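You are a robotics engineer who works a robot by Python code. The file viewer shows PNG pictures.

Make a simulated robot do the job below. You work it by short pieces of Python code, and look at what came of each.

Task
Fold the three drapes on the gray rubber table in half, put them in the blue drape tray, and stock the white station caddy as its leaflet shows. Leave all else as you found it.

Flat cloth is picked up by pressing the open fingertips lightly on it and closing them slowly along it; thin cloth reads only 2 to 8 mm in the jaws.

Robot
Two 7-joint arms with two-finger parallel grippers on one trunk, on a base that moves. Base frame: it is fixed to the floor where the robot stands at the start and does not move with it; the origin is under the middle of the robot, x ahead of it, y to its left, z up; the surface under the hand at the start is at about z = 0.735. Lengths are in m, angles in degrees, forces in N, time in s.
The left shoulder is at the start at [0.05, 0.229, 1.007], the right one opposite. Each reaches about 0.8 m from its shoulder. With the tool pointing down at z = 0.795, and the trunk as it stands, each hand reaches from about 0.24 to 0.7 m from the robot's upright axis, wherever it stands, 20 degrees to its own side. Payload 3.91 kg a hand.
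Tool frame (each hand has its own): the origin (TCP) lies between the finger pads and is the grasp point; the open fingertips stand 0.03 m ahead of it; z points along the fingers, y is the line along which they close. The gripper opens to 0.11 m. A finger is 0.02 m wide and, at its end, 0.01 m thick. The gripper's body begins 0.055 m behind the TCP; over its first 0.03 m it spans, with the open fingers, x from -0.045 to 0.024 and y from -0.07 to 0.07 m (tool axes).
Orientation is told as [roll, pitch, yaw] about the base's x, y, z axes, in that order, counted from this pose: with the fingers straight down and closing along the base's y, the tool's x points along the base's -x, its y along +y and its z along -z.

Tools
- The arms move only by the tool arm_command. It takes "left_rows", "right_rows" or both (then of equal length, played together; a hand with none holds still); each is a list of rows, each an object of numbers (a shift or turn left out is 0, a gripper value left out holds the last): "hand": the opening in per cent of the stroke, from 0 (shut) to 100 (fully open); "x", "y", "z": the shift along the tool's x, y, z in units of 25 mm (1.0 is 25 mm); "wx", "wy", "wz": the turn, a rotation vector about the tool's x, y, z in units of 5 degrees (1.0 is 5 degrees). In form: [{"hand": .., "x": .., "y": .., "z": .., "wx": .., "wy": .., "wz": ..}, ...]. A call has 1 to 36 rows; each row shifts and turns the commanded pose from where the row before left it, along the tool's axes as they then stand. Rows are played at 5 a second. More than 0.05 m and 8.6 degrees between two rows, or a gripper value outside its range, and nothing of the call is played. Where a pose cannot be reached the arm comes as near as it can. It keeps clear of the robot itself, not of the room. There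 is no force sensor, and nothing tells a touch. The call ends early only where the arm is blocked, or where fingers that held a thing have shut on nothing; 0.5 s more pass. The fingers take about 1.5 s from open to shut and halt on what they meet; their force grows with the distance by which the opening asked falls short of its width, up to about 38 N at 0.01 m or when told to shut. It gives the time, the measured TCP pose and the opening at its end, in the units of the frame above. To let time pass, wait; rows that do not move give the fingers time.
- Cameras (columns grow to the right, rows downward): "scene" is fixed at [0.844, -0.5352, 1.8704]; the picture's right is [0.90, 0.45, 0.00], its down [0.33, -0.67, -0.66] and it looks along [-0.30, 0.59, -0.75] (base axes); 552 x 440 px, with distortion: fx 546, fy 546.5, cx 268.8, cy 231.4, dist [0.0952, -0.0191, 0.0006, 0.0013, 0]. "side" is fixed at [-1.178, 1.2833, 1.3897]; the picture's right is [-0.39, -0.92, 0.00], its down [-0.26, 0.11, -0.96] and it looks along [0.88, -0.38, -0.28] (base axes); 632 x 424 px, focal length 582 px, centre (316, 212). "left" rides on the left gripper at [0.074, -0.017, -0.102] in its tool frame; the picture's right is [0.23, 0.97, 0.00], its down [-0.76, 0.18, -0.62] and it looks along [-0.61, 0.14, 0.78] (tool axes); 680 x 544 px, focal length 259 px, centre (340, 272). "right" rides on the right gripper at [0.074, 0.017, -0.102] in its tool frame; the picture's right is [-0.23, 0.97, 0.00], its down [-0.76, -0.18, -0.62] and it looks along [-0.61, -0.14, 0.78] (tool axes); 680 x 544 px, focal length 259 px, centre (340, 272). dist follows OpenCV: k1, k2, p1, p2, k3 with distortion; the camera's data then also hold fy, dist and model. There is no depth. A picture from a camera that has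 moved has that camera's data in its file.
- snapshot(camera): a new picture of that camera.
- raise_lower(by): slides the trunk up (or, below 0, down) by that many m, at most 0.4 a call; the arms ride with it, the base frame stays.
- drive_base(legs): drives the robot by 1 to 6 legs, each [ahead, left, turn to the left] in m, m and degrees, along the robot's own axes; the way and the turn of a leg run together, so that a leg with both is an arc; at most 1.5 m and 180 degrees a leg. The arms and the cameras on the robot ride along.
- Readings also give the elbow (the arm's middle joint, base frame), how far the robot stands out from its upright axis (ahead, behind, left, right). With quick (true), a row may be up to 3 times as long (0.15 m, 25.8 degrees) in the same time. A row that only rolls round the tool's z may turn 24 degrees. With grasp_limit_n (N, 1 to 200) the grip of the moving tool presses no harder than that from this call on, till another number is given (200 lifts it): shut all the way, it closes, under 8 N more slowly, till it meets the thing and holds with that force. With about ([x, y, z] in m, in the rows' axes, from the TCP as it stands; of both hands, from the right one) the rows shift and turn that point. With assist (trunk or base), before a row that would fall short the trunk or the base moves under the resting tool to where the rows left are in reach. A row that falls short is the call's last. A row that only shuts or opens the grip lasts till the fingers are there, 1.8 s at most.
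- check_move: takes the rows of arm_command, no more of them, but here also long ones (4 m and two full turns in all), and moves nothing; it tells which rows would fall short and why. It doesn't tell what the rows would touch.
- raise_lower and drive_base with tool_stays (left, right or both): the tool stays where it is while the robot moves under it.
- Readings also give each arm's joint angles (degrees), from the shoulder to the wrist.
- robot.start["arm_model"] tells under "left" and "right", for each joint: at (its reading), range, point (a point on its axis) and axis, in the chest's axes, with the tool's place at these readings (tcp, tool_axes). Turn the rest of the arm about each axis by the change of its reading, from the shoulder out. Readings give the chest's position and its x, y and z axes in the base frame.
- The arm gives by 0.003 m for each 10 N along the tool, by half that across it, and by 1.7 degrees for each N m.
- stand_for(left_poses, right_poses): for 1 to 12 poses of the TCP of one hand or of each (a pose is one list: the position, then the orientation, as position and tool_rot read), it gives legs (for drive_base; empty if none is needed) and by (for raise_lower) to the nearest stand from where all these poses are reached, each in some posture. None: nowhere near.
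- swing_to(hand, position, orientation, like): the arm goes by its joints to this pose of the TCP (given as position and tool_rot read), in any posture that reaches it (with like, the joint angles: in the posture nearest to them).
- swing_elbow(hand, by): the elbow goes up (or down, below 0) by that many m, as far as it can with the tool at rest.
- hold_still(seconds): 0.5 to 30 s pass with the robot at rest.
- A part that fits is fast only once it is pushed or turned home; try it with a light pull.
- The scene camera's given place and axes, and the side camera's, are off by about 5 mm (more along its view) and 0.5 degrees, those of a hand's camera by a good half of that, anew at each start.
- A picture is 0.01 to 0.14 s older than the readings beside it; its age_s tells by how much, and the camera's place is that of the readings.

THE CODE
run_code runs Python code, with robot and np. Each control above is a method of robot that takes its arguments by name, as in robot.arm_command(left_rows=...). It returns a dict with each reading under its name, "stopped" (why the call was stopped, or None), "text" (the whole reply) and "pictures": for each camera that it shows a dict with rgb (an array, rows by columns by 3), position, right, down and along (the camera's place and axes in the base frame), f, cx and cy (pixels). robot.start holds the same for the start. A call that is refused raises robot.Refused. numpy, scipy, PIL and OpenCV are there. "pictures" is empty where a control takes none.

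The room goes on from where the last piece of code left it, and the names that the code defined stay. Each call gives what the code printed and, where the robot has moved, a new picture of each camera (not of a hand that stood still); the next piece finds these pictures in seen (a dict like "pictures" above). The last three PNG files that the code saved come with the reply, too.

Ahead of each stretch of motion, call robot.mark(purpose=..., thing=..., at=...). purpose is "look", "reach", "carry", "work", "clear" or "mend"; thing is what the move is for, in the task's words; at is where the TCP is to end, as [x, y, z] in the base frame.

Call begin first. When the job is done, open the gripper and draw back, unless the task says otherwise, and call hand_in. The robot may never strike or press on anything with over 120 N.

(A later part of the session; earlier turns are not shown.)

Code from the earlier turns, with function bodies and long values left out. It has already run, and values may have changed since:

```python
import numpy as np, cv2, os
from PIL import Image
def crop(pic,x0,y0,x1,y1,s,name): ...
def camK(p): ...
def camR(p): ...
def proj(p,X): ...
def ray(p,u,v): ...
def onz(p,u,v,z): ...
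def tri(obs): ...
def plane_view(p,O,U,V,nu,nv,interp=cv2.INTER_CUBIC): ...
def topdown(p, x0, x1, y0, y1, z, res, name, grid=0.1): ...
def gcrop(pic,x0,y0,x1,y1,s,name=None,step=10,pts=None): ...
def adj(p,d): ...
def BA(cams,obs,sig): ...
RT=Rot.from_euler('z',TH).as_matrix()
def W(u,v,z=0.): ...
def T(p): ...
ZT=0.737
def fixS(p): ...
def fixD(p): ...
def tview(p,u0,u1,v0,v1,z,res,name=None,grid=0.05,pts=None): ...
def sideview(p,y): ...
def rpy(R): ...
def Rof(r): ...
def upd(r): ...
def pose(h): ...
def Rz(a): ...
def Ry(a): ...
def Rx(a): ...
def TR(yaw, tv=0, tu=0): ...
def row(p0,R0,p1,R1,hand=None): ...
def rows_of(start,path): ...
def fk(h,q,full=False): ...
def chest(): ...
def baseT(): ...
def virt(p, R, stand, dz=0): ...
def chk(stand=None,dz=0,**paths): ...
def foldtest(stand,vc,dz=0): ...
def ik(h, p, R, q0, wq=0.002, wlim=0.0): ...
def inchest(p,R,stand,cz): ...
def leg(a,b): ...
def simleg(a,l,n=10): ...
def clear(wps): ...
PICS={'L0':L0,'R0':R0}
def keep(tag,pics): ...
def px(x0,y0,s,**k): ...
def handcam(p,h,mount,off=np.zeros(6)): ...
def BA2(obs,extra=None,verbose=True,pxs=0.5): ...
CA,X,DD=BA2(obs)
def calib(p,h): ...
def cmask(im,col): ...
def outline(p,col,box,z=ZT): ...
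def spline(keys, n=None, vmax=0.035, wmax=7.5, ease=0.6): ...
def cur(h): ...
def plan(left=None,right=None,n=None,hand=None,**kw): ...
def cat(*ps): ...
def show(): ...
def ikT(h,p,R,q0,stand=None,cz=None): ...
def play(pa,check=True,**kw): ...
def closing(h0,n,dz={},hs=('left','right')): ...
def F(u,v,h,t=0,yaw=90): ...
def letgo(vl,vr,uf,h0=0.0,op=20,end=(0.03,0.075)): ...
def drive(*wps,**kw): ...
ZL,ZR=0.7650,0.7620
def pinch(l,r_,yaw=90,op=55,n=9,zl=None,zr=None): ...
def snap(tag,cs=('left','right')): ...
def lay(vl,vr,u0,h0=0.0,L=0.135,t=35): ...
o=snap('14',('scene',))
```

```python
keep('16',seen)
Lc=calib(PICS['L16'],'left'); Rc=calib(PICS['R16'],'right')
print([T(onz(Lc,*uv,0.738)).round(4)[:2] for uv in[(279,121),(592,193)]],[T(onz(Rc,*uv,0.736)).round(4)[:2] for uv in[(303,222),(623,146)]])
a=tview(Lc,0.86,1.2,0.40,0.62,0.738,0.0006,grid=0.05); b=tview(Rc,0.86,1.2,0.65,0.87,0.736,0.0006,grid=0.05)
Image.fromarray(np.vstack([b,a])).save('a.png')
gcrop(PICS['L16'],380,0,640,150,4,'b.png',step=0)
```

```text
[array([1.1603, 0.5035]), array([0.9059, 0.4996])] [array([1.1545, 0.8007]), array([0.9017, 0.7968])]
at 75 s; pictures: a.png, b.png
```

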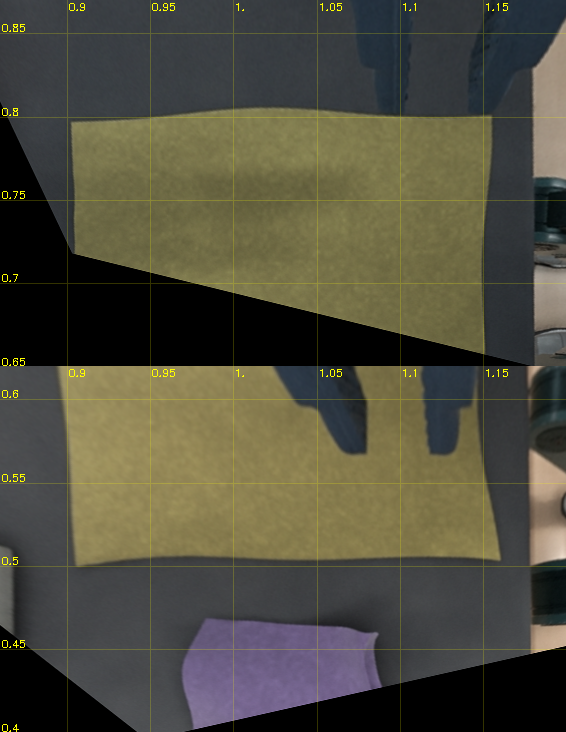

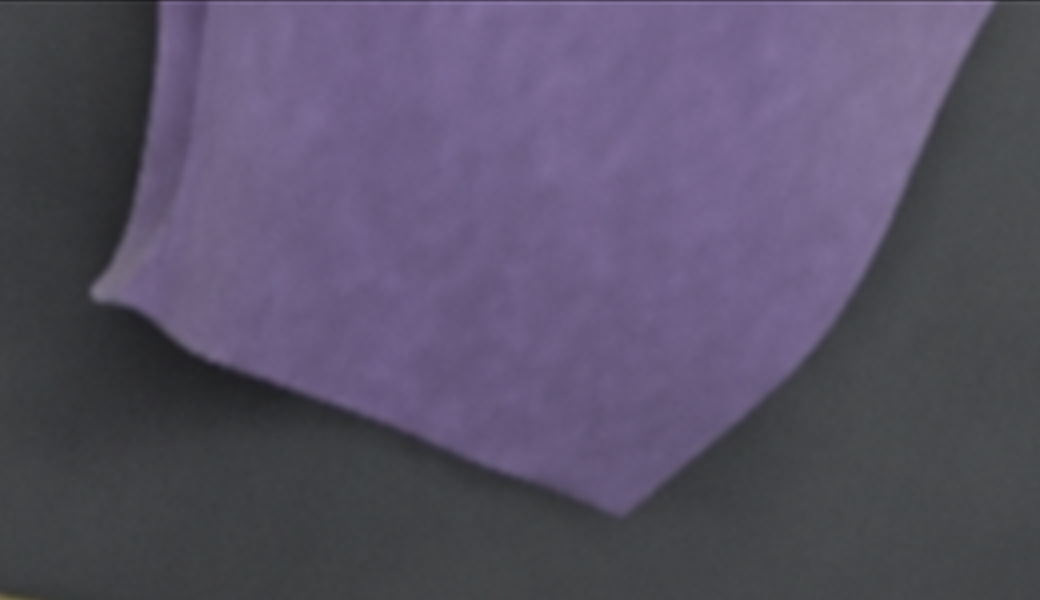

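```python
def pinch(l,r_,yaw=90,op=38,n=8,zl=None,zr=None,tl=-0.5,tr=-0.1,go=True):
    RL,RR=TR(yaw,tl),TR(yaw,tr)
    k=lambda q,R:[(W(q[0]+0.004,q[1],0.805),R),(W(q[0],q[1],0.78),R)]
    a=plan(left=k(l,RL),right=k(r_,RR),hand=op,vmax=0.022)
    b={}
    for h,q,z,R in(('left',l,zl or ZL,RL),('right',r_,zr or ZR,RR)):
        b[h]=[(W(*q,zz),R,None) for zz in(0.773,z+0.003,z,z)]+[(W(*q,z),R,v) for v in list(np.linspace(op,0,n+1)[1:])+[0]]
    return cat(a,b)
robot.mark(purpose='reach',thing='yellow drape',at=list(W(1.032,0.534,ZL)))
r=play(pinch((1.032,0.534),(1.025,0.772),yaw=91))
```

```text
left T [1.0317 0.5349 0.7683] gap 0.0000 q [89.8, 34.9, -98.6, 102.0, 88.2, -81.7, -21.7] | off cmd mm [-0.3  0.9  3.3] deg 0.45
right T [1.0255 0.7719 0.7651] gap 0.0023 q [103.9, 28.5, -117.5, 100.0, -80.9, 67.8, -24.2] | off cmd mm [ 0.5 -0.1  3.1] deg 0.28
base [   1.48     0.66  -179.823] chest z 1.0061 t 81.1
at 81 s; pictures: scene, right, left, side
```

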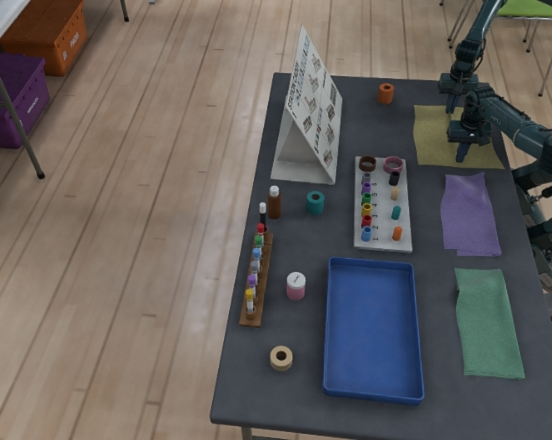

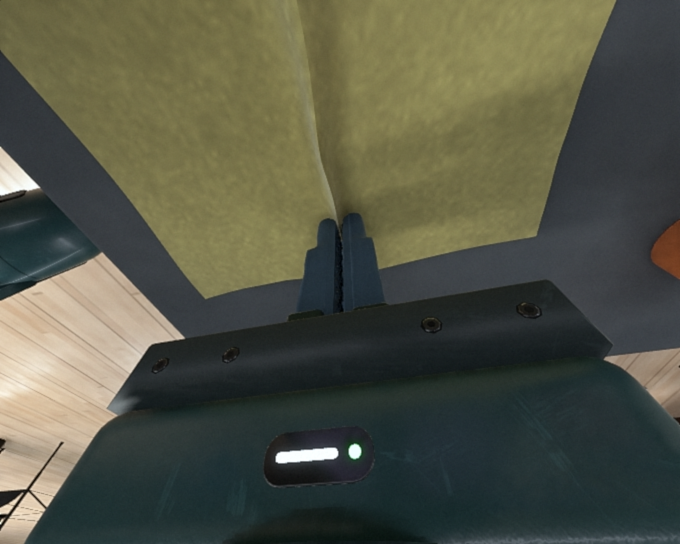

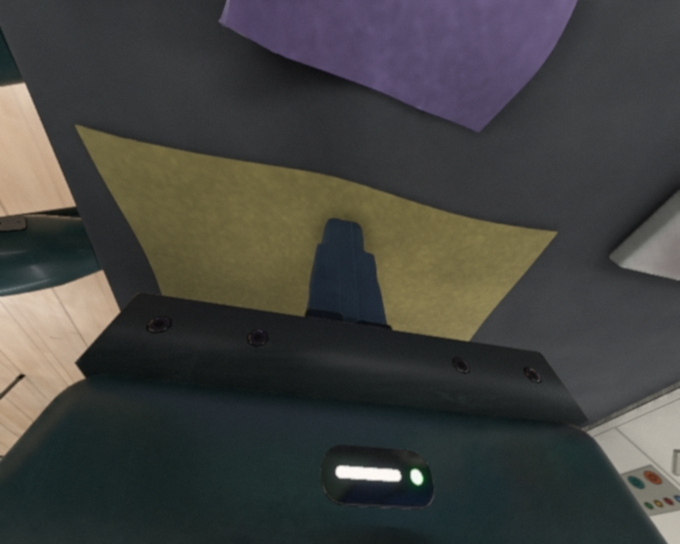

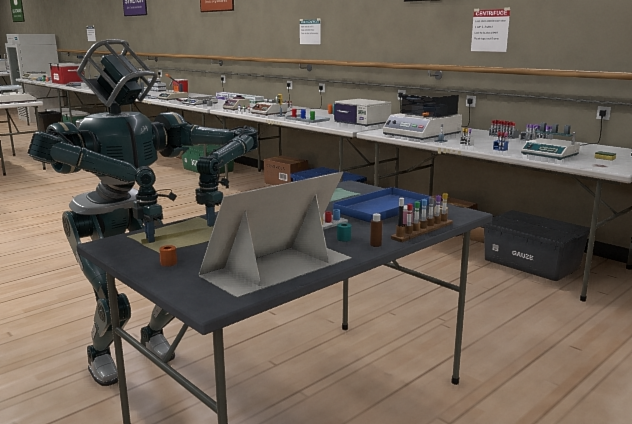

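```python
keep('17',seen)
Lc=calib(PICS['L17'],'left'); Rc=calib(PICS['R17'],'right')
print([T(onz(Lc,*uv,0.738)).round(4)[:2] for uv in[(75,124),(344,220),(558,232)]],[T(onz(Rc,*uv,0.736)).round(4)[:2] for uv in[(205,299),(339,218),(537,236)]])
a=tview(Lc,0.86,1.2,0.44,0.66,0.738,0.0004,grid=0.05); b=tview(Rc,0.86,1.2,0.63,0.85,0.736,0.0004,grid=0.05)
Image.fromarray(np.vstack([b,a])).save('a.png')
gcrop(PICS['S17'],400,70,530,190,8,'b.png',step=0)
for t in('17',):
    st=PICS['L'+t]['st']
    print(t,[(h,np.degrees((RT.T@Rof(st[h+'_tool_rot']))[:2,2]).round(2)) for h in('left','right')])
```

```text
[array([1.1594, 0.5101]), array([1.0313, 0.5266]), array([0.909, 0.504])] [array([1.1351, 0.8064]), array([1.0268, 0.7641]), array([0.9147, 0.8002])]
17 [('left', array([0.1, 0. ])), ('right', array([-0.1, -0. ]))]
at 81 s; pictures: a.png, b.png
```

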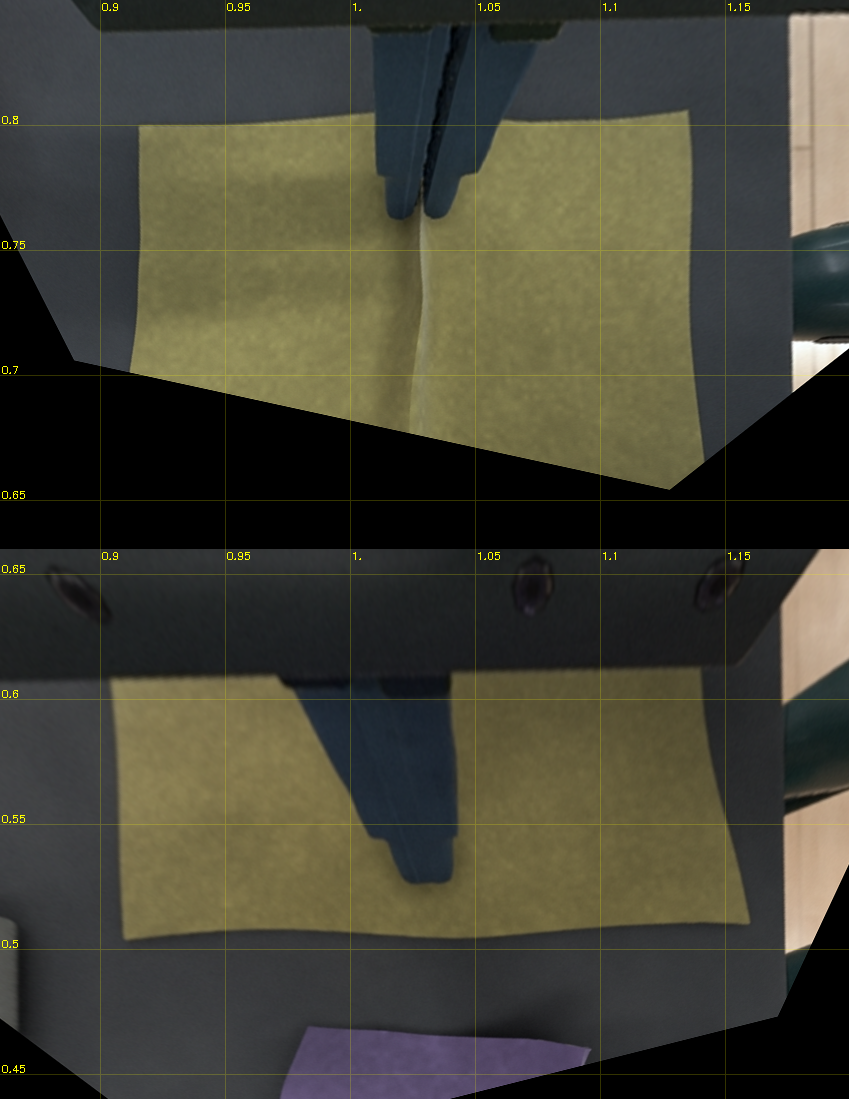

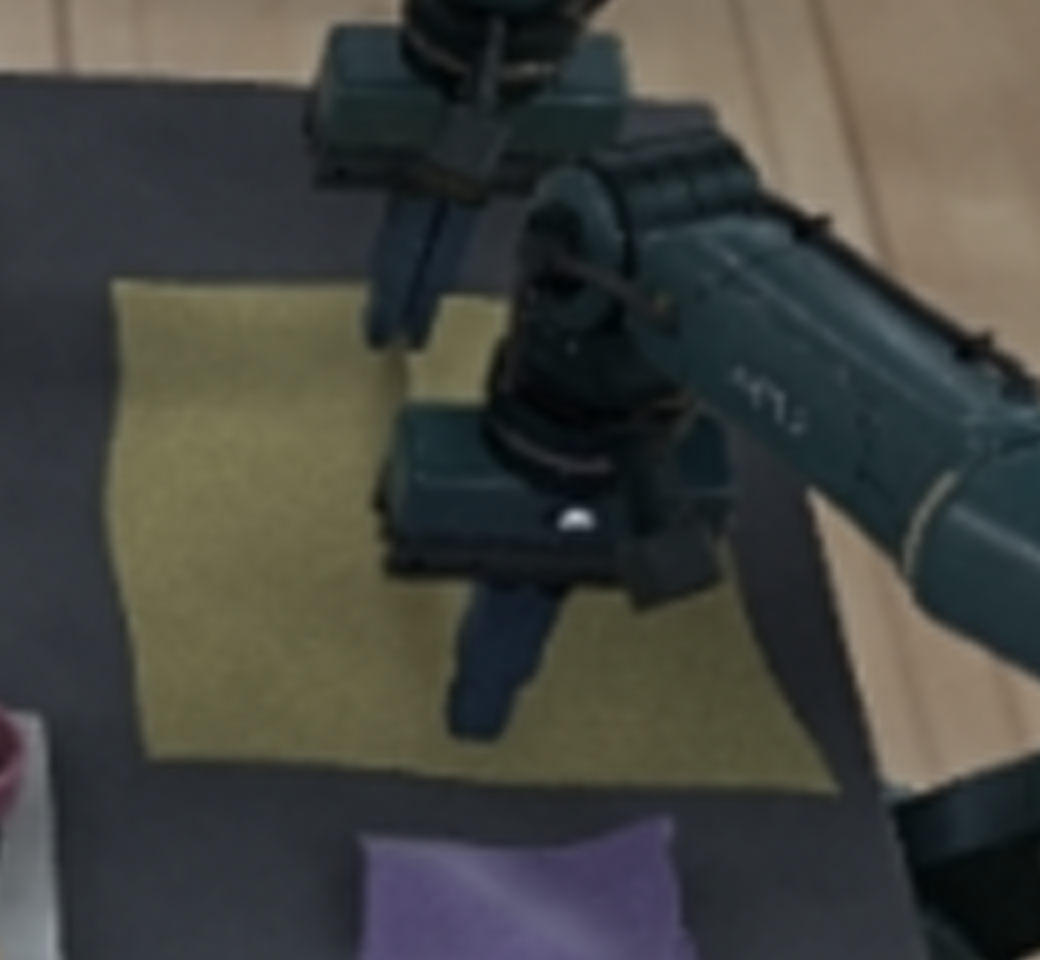

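```python
def repinch(h,u,v,z,R,op=42,n=8,lift=0.012):
    p,R0=cur(h); q=W(u,v,z)
    pa=[(p+[0,0,lift*0.6],R0,None),((p+q)/2+[0,0,lift],R,op),(q+[0,0,lift],R,None),(q+[0,0,lift],R,None),(q+[0,0,lift*0.6],R,None),(q+[0,0,0.002],R,None),(q,R,None),(q,R,None)]
    pa+=[(q,R,x) for x in list(np.linspace(op,0,n+1)[1:])+[0]]
    return {h:pa}
robot.mark(purpose='mend',thing='yellow drape',at=list(W(1.033,0.525,ZL)))
r=play(repinch('left',1.033,0.525,ZL+0.0005,TR(91,-0.3)))
```

```text
left T [1.0325 0.5257 0.7685] gap 0.0023 q [89.5, 36.4, -98.2, 102.7, 88.0, -82.0, -22.8] | off cmd mm [-0.5  0.7  3. ] deg 0.01
right T [1.0255 0.7719 0.7651] gap 0.0023 q [103.9, 28.5, -117.5, 100.0, -80.9, 67.8, -24.2] | off cmd mm [ 0.5 -0.1  3.1] deg 0.28
base [   1.48     0.66  -179.823] chest z 1.0061 t 86.3
at 86 s; pictures: scene, left, side
```

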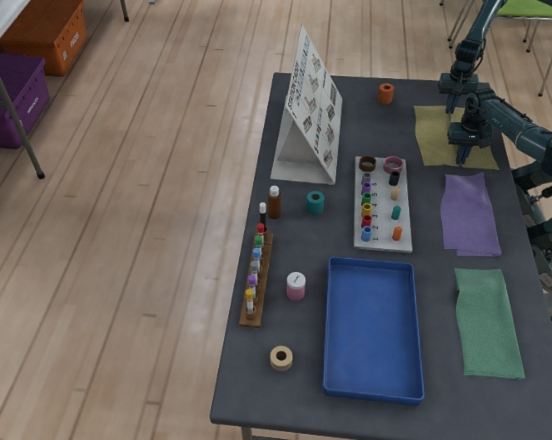

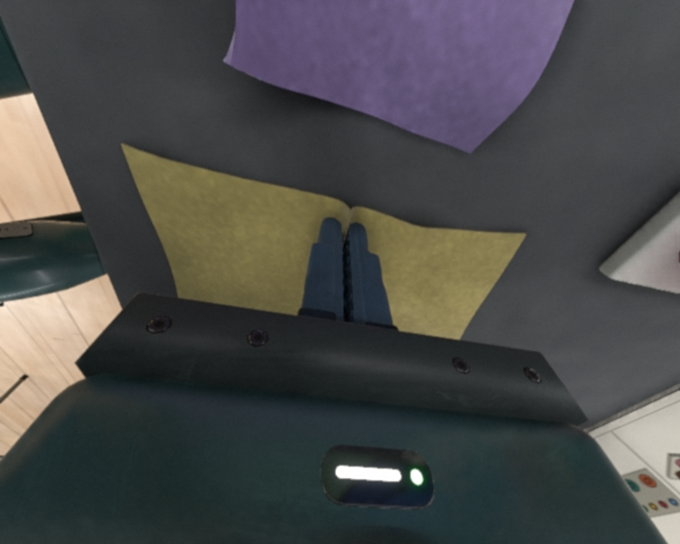

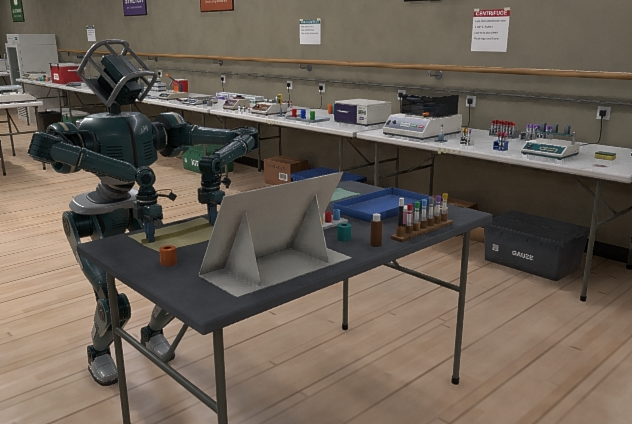

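```python
keep('18',seen)
Lc=calib(PICS['L18'],'left')
print([T(onz(Lc,*uv,0.738)).round(4)[:2] for uv in[(120,142),(347,222),(526,234)]])
robot.mark(purpose='work',thing='yellow drape',at=list(F(0.945,0.525,0.135,10)[0]))
r=play(plan(left=[F(1.026,0.525,0.06),F(0.985,0.525,0.125,5),F(0.945,0.525,0.135,10)],right=[F(1.022,0.772,0.06),F(0.985,0.772,0.125,5),F(0.945,0.772,0.135,10)],vmax=0.022))
```

```text
[array([1.1436, 0.504 ]), array([1.0305, 0.5183]), array([0.9273, 0.5007])]
left T [0.9503 0.5253 0.9014] gap 0.0023 q [101.7, 31.5, -91.8, 88.7, 91.5, -89.3, -33.1] | off cmd mm [ 0.1  0.3 -0.1] deg 0.28
right T [0.9504 0.7721 0.9013] gap 0.0023 q [114.6, 26.3, -110.4, 87.8, -76.3, 77.3, -32.2] | off cmd mm [ 0.2  0.1 -0.2] deg 0.32
base [   1.479    0.66  -179.817] chest z 1.0061 t 89.0
at 89 s; pictures: scene, right, left, side
```

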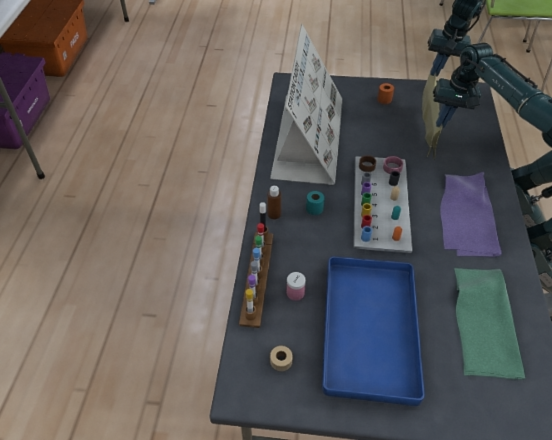

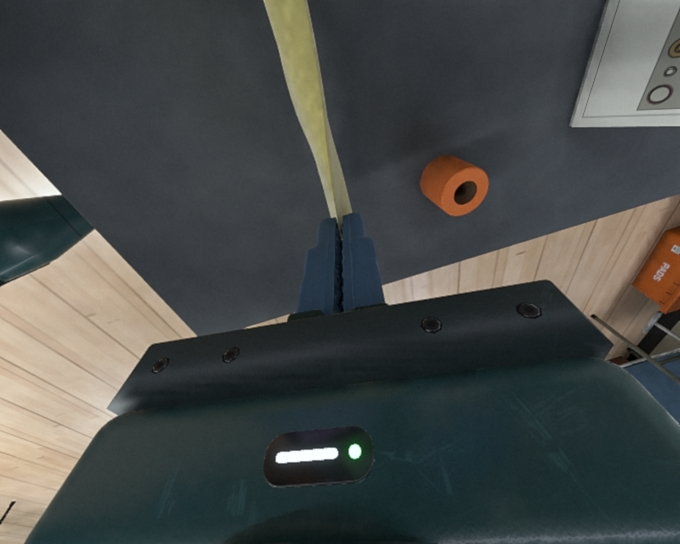

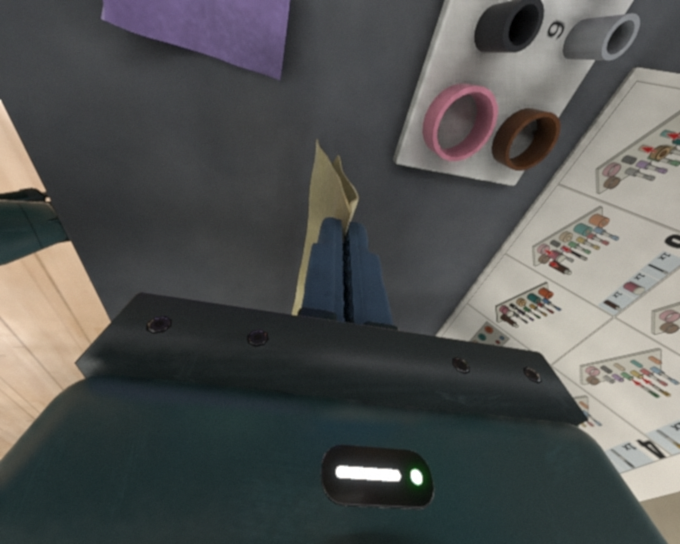

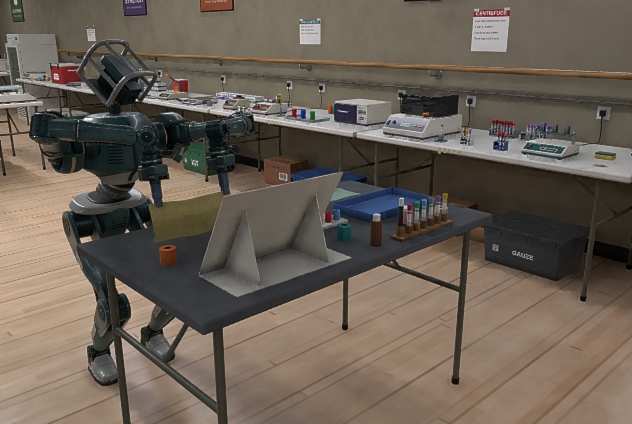

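```python
keep('19',seen)
robot.mark(purpose='work',thing='yellow drape',at=list(F(1.08,0.525,0.013,35)[0]))
r=play(lay(0.525,0.772,0.945))
o=snap('20')
Image.fromarray(np.hstack([o['right']['rgb'],o['left']['rgb']])).save('b.png')
robot.mark(purpose='clear',thing='yellow drape',at=list(F(1.103,0.525,0.06)[0]))
r=play(letgo(0.525,0.772,1.08,end=(0.027,0.06)))
o=snap('21',('scene',))
tview(fixS(o['scene']),0.86,1.2,0.45,0.85,ZT,0.0005,'a.png')
```

```text
left T [1.0976 0.5248 0.7748] gap 0.0023 q [88.9, 43.1, -108.0, 138.4, 40.6, -84.5, 12.1] | off cmd mm [ 0.4 -0.2  0.2] deg 0.30
right T [1.0974 0.7725 0.7749] gap 0.0023 q [108.0, 30.0, -126.1, 136.8, -134.4, 73.6, 28.7] | off cmd mm [0.2 0.5 0.3] deg 0.14
base [   1.479    0.66  -179.823] chest z 1.0071 t 94.9
left T [1.1076 0.5258 0.8272] gap 0.0224 q [97.1, 42.2, -95.5, 120.9, 94.1, -86.7, -11.8] | off cmd mm [0.6 0.8 0.2] deg 0.14
right T [1.1071 0.7721 0.8271] gap 0.0220 q [114.1, 34.5, -114.4, 119.5, -77.2, 72.0, -11.2] | off cmd mm [0.1 0.1 0.1] deg 0.14
base [   1.479    0.66  -179.817] chest z 1.0051 t 97.8
at 98 s; pictures: scene, right, left, side, b.png, a.png
```

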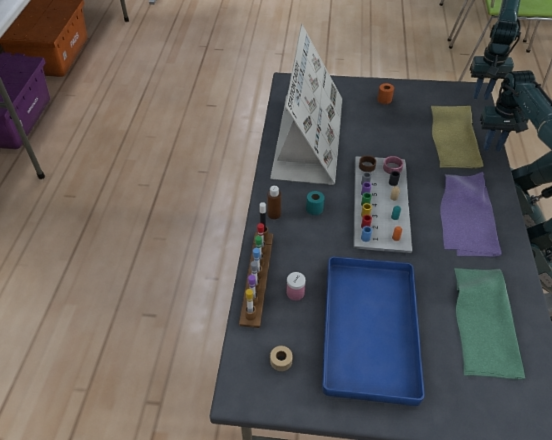

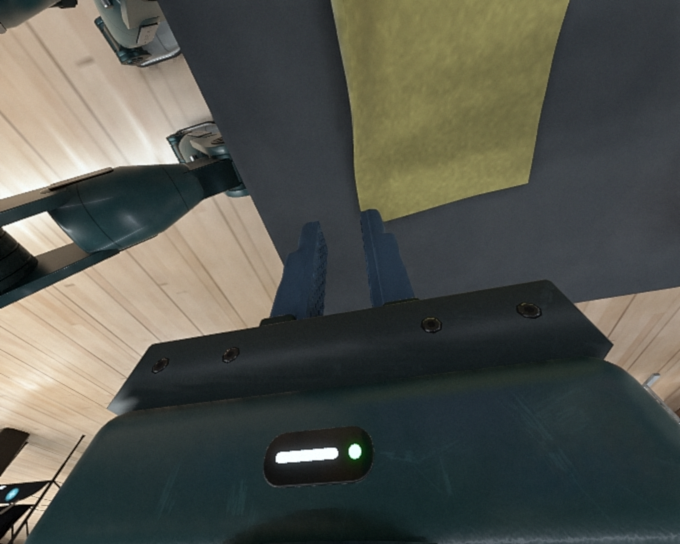

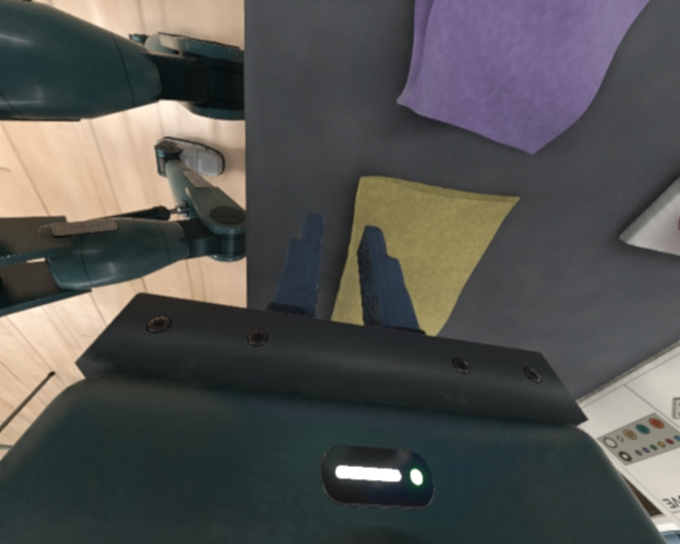

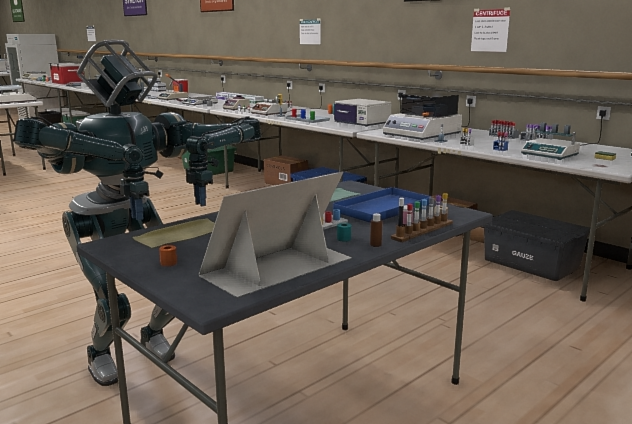

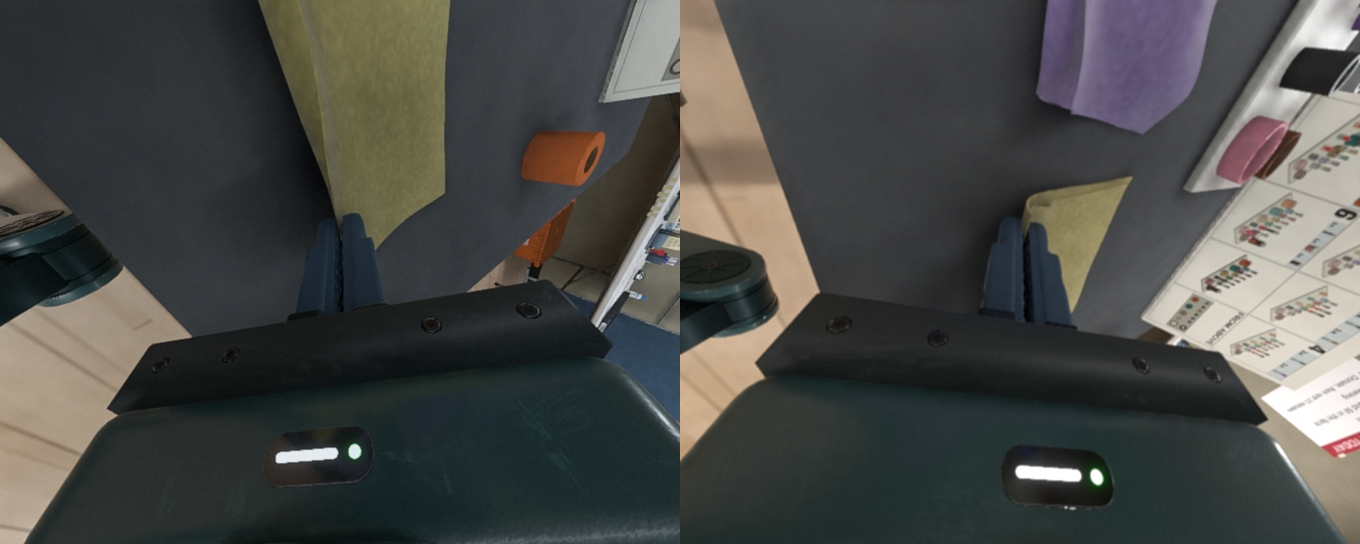

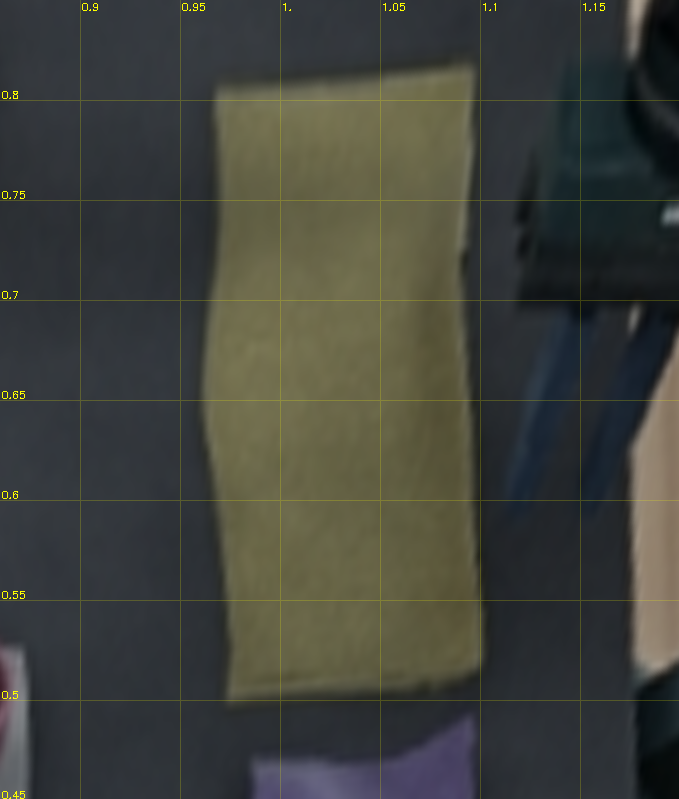

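```python
keep('22',seen)
def leaf(p,res=0.00045,name=None):
    tf=X['lf_tf']; bf=X['lf_bf']; e=W(0,1,0)
    O=tf-0.42*e; dn=(bf-tf); L=np.linalg.norm(dn); dn=dn/L
    im=plane_view(p,O,e*res,dn*res,int(0.425/res),int(L/res))
    if name: Image.fromarray(im).save(name)
    return im
def cp(n): return calib(PICS[n],'left' if n[0]=='L' else 'right')
ims=[leaf(cp(n),0.0006) for n in('R12','R13','L13','L19','L20','R3')]
Image.fromarray(np.vstack([np.hstack(ims[:2]),np.hstack(ims[2:4])])).save('a.png')
Image.fromarray(np.hstack(ims[4:])).save('b.png')
```

```text
at 98 s; pictures: a.png, b.png
```

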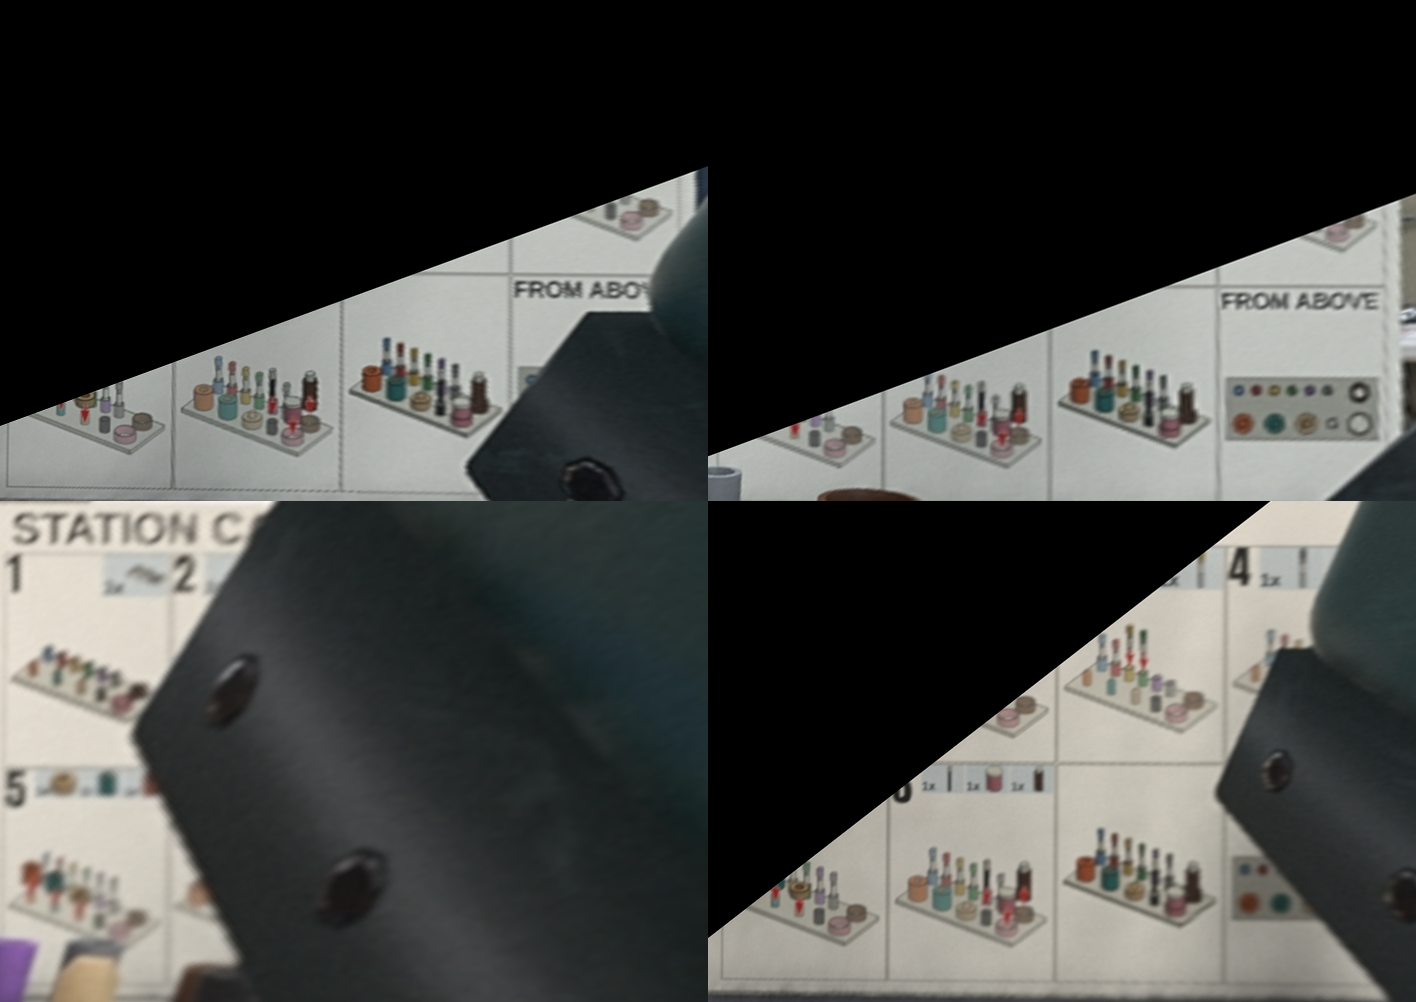

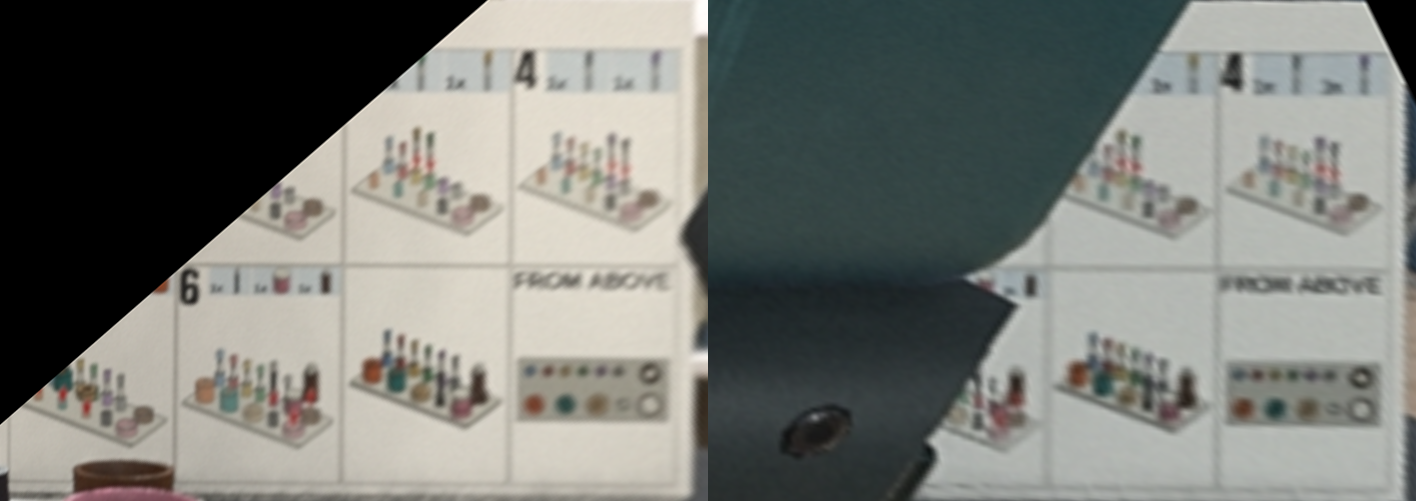

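```python
a=leaf(cp('R12'),0.0002)[950:1450,500:1550]; b=leaf(cp('R13'),0.0002)[950:1450,1000:2050]; c=leaf(cp('L19'),0.0002)[300:800,1000:2050]
Image.fromarray(np.vstack([a,b,c])).save('a.png')
Lc=cp('L22'); Rc=cp('R22')
a=tview(Lc,0.93,1.15,0.45,0.60,0.738,0.0003,grid=0.025); b=tview(Rc,0.93,1.15,0.69,0.84,0.736,0.0003,grid=0.025)
Image.fromarray(np.vstack([b,a])).save('b.png')
a=gcrop(PICS['L22'],300,140,540,340,4,None,step=0); b=gcrop(PICS['L20'],300,140,540,340,4,None,step=0)
Image.fromarray(np.vstack([a,b])).save('c.png')
```

```text
at 98 s; pictures: a.png, b.png, c.png
```

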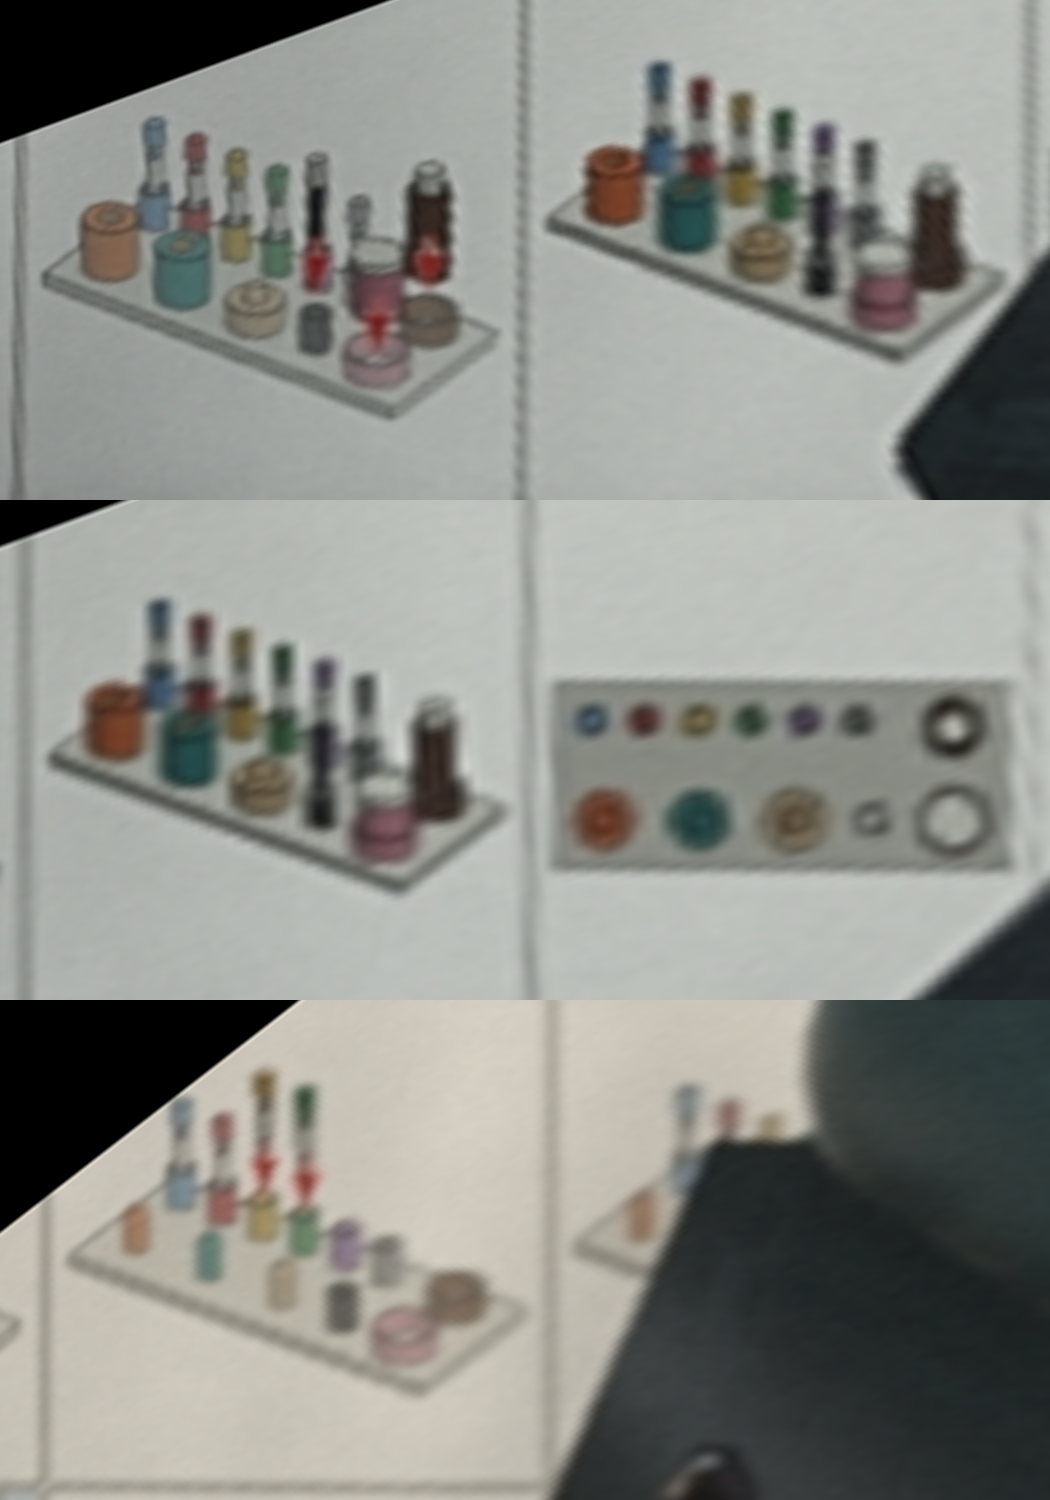

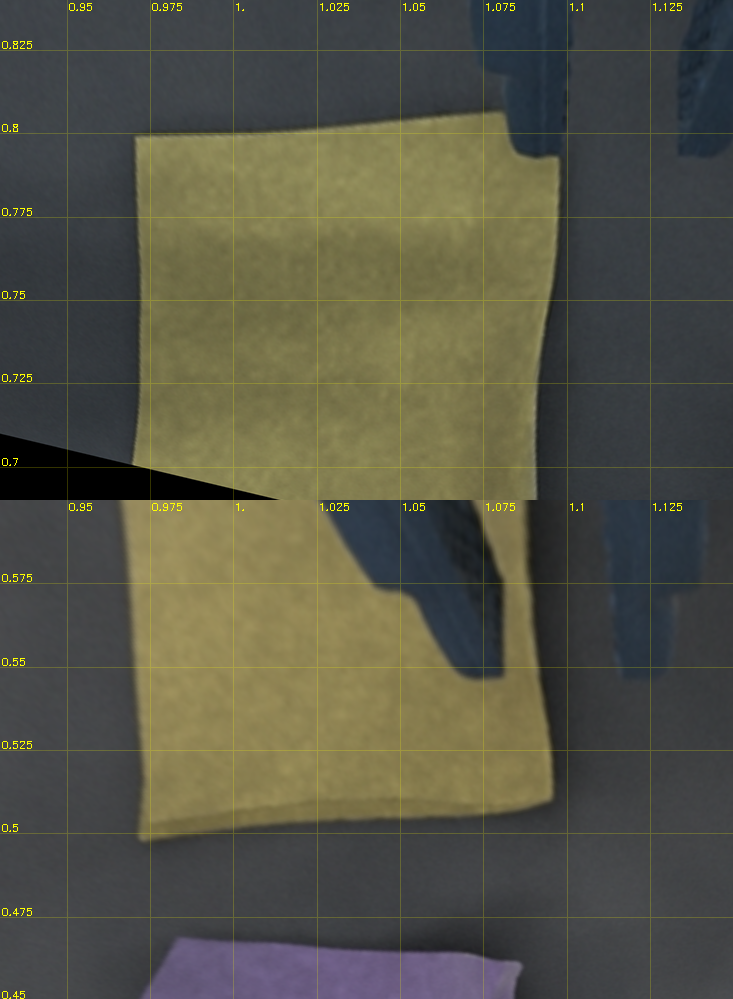

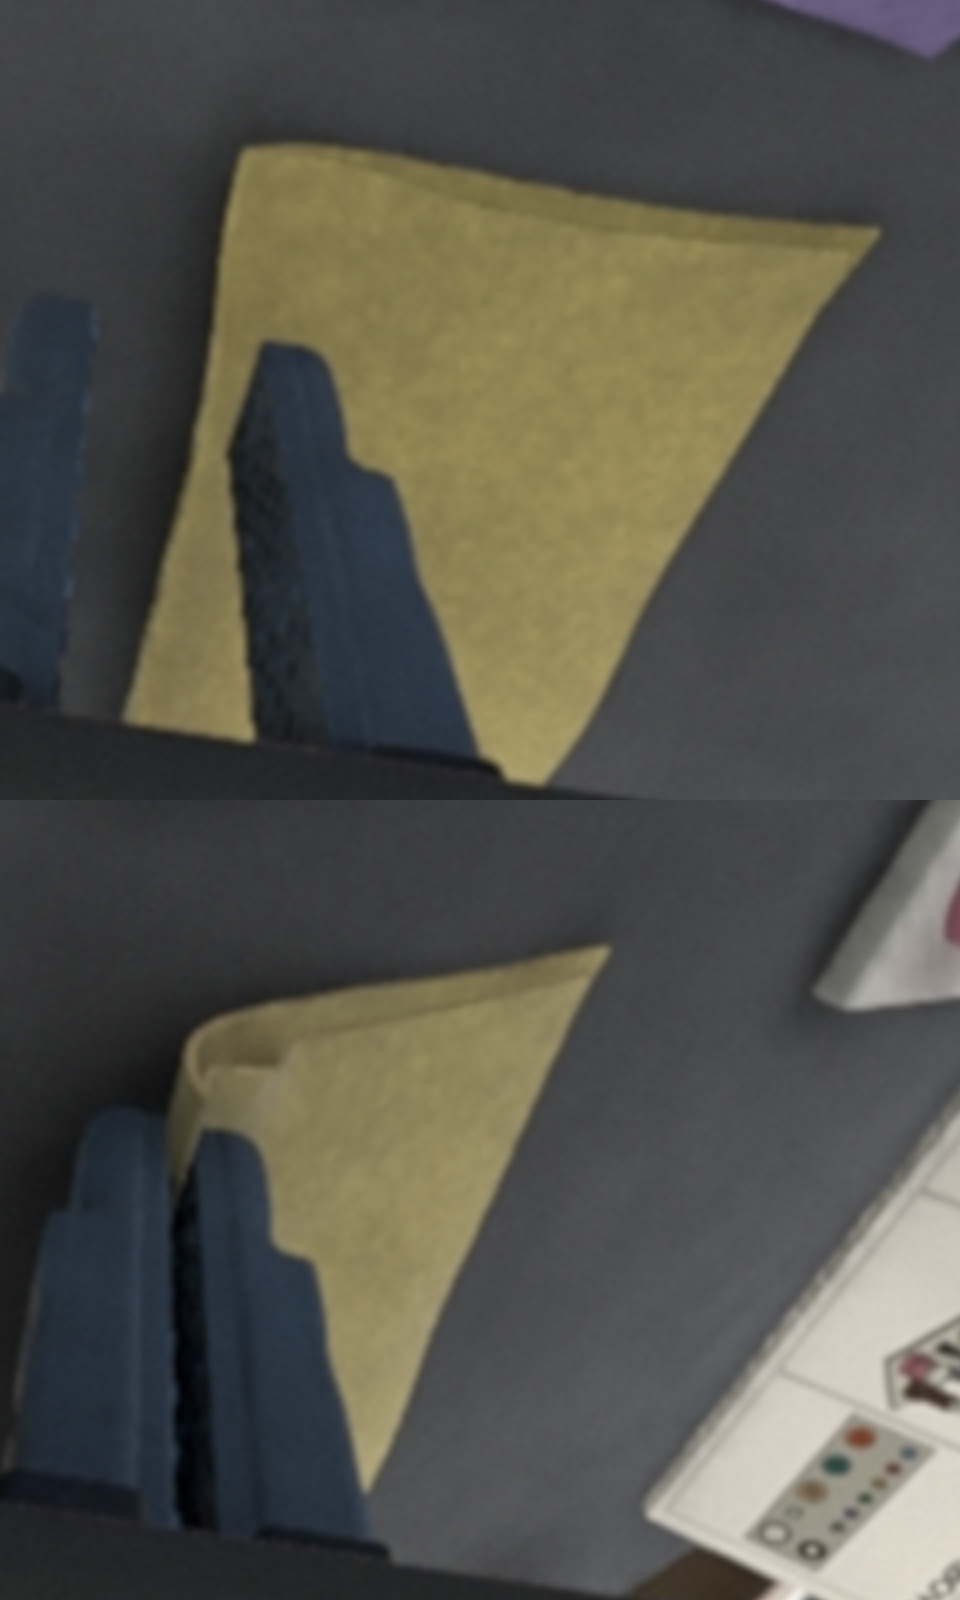

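```python
def foldpinch(l,r_,a=0.020,b=0.012,t=1.5,n=7,yaw=(90,90),dz=0.0003,hs=('left','right'),approach=True):
    g=a+b; op=g/0.11*100; out={}; ks={}
    for h,q,z,y in(('left',l,ZL+dz,yaw[0]),('right',r_,ZR+dz,yaw[1])):
        if h not in hs: continue
        R=TR(y,t); e=Rz(y-90)[:2,0]; sh=0.03*np.sin(np.radians(t))
        c=lambda gg,zz: W(*(np.array(q)+e*(-a+gg/2+sh)),zz)
        ks[h]=[(c(g,0.80),R),(c(g,0.783),R)] if cur(h)[0][2]>0.81 else [(c(g,0.783),R)]
        out[h]=[(c(g,zz),R,None) for zz in(0.775,z+0.003,z,z)]+[(c(max(gg,0.003),z),R,gg/0.11*100) for gg in list(np.linspace(g,0,n+1)[1:])+[0]]
    return cat(plan(**ks,hand=op,vmax=0.02),out)
robot.mark(purpose='reach',thing='yellow drape',at=list(W(1.078,0.525,ZL)))
r=play(foldpinch((1.0965,0.5255),(1.096,0.772)))
```

```text
left T [1.0814 0.526  0.7689] gap 0.0046 q [90.1, 40.4, -99.3, 115.2, 84.7, -81.1, -14.7] | off cmd mm [2.6 0.5 3.6] deg 0.22
right T [1.081  0.7701 0.7685] gap 0.0065 q [106.7, 31.6, -118.8, 113.6, -85.2, 66.0, -12.1] | off cmd mm [ 2.7 -1.9  6.2] deg 0.49
base [   1.481    0.66  -179.817] chest z 1.0061 t 106.0
at 106 s; pictures: scene, right, left, side
```

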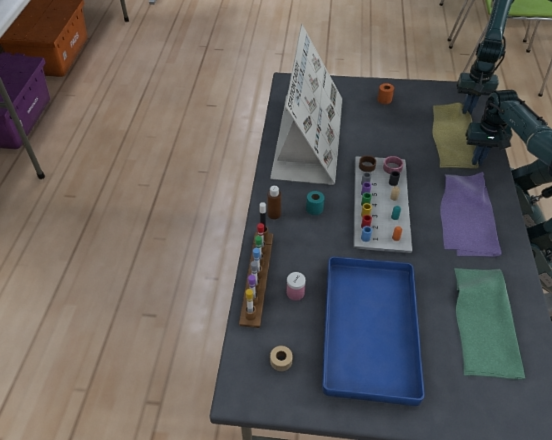

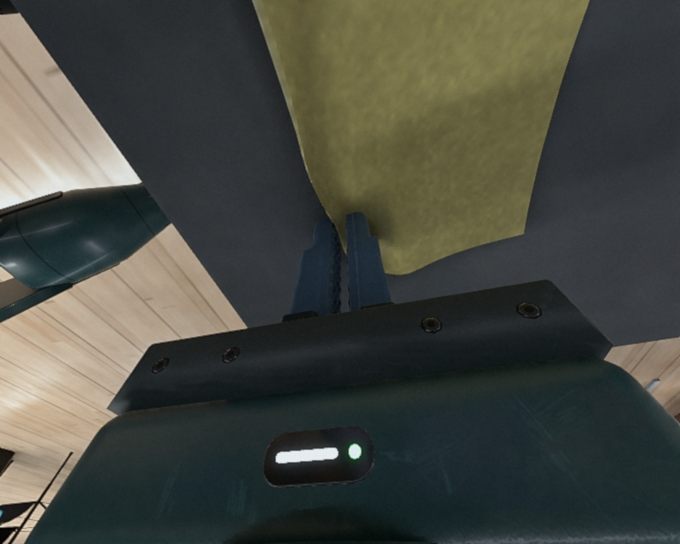

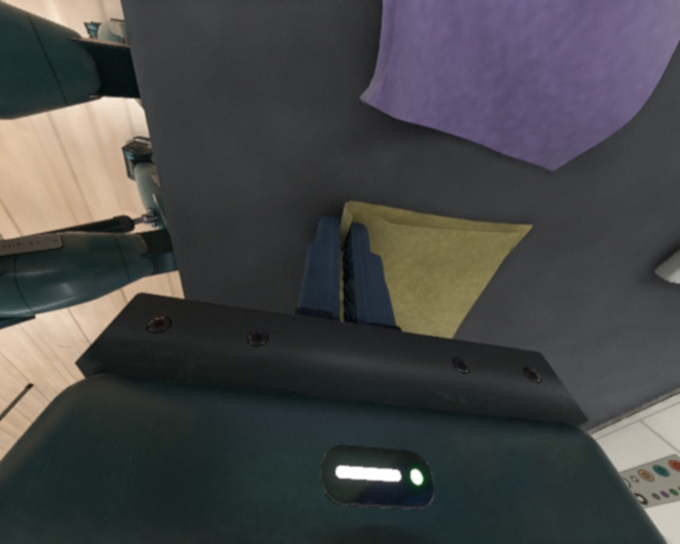

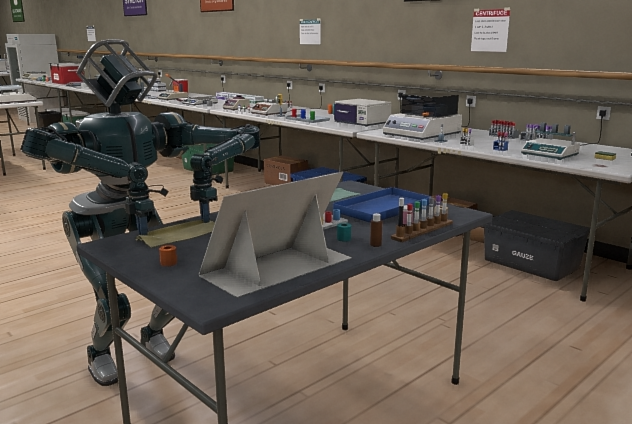

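```python
keep('23',seen)
a=gcrop(PICS['L23'],270,170,450,330,4,None,step=0); b=gcrop(PICS['R23'],270,160,450,320,4,None,step=0)
Image.fromarray(np.hstack([a,b])).save('a.png')
robot.mark(purpose='carry',thing='yellow drape',at=list(F(1.03,0.525,0.13,5)[0]))
k=lambda v:[F(1.074,v,0.03,1.5),F(1.04,v,0.09,3),F(1.0,v,0.135,5)]
r=play(plan(left=k(0.526),right=k(0.7705),vmax=0.02))
```

```text
left T [1.0031 0.5263 0.9013] gap 0.0023 q [102.3, 35.1, -90.9, 98.3, 96.4, -92.6, -26.9] | off cmd mm [ 0.5  0.3 -0.6] deg 0.10
right T [1.0027 0.7705 0.9018] gap 0.0023 q [116.7, 29.5, -109.7, 97.0, -72.2, 79.8, -27.2] | off cmd mm [ 0.1 -0.  -0.1] deg 0.20
base [   1.479    0.66  -179.823] chest z 1.0063 t 108.7
at 109 s; pictures: scene, right, left, side, a.png
```

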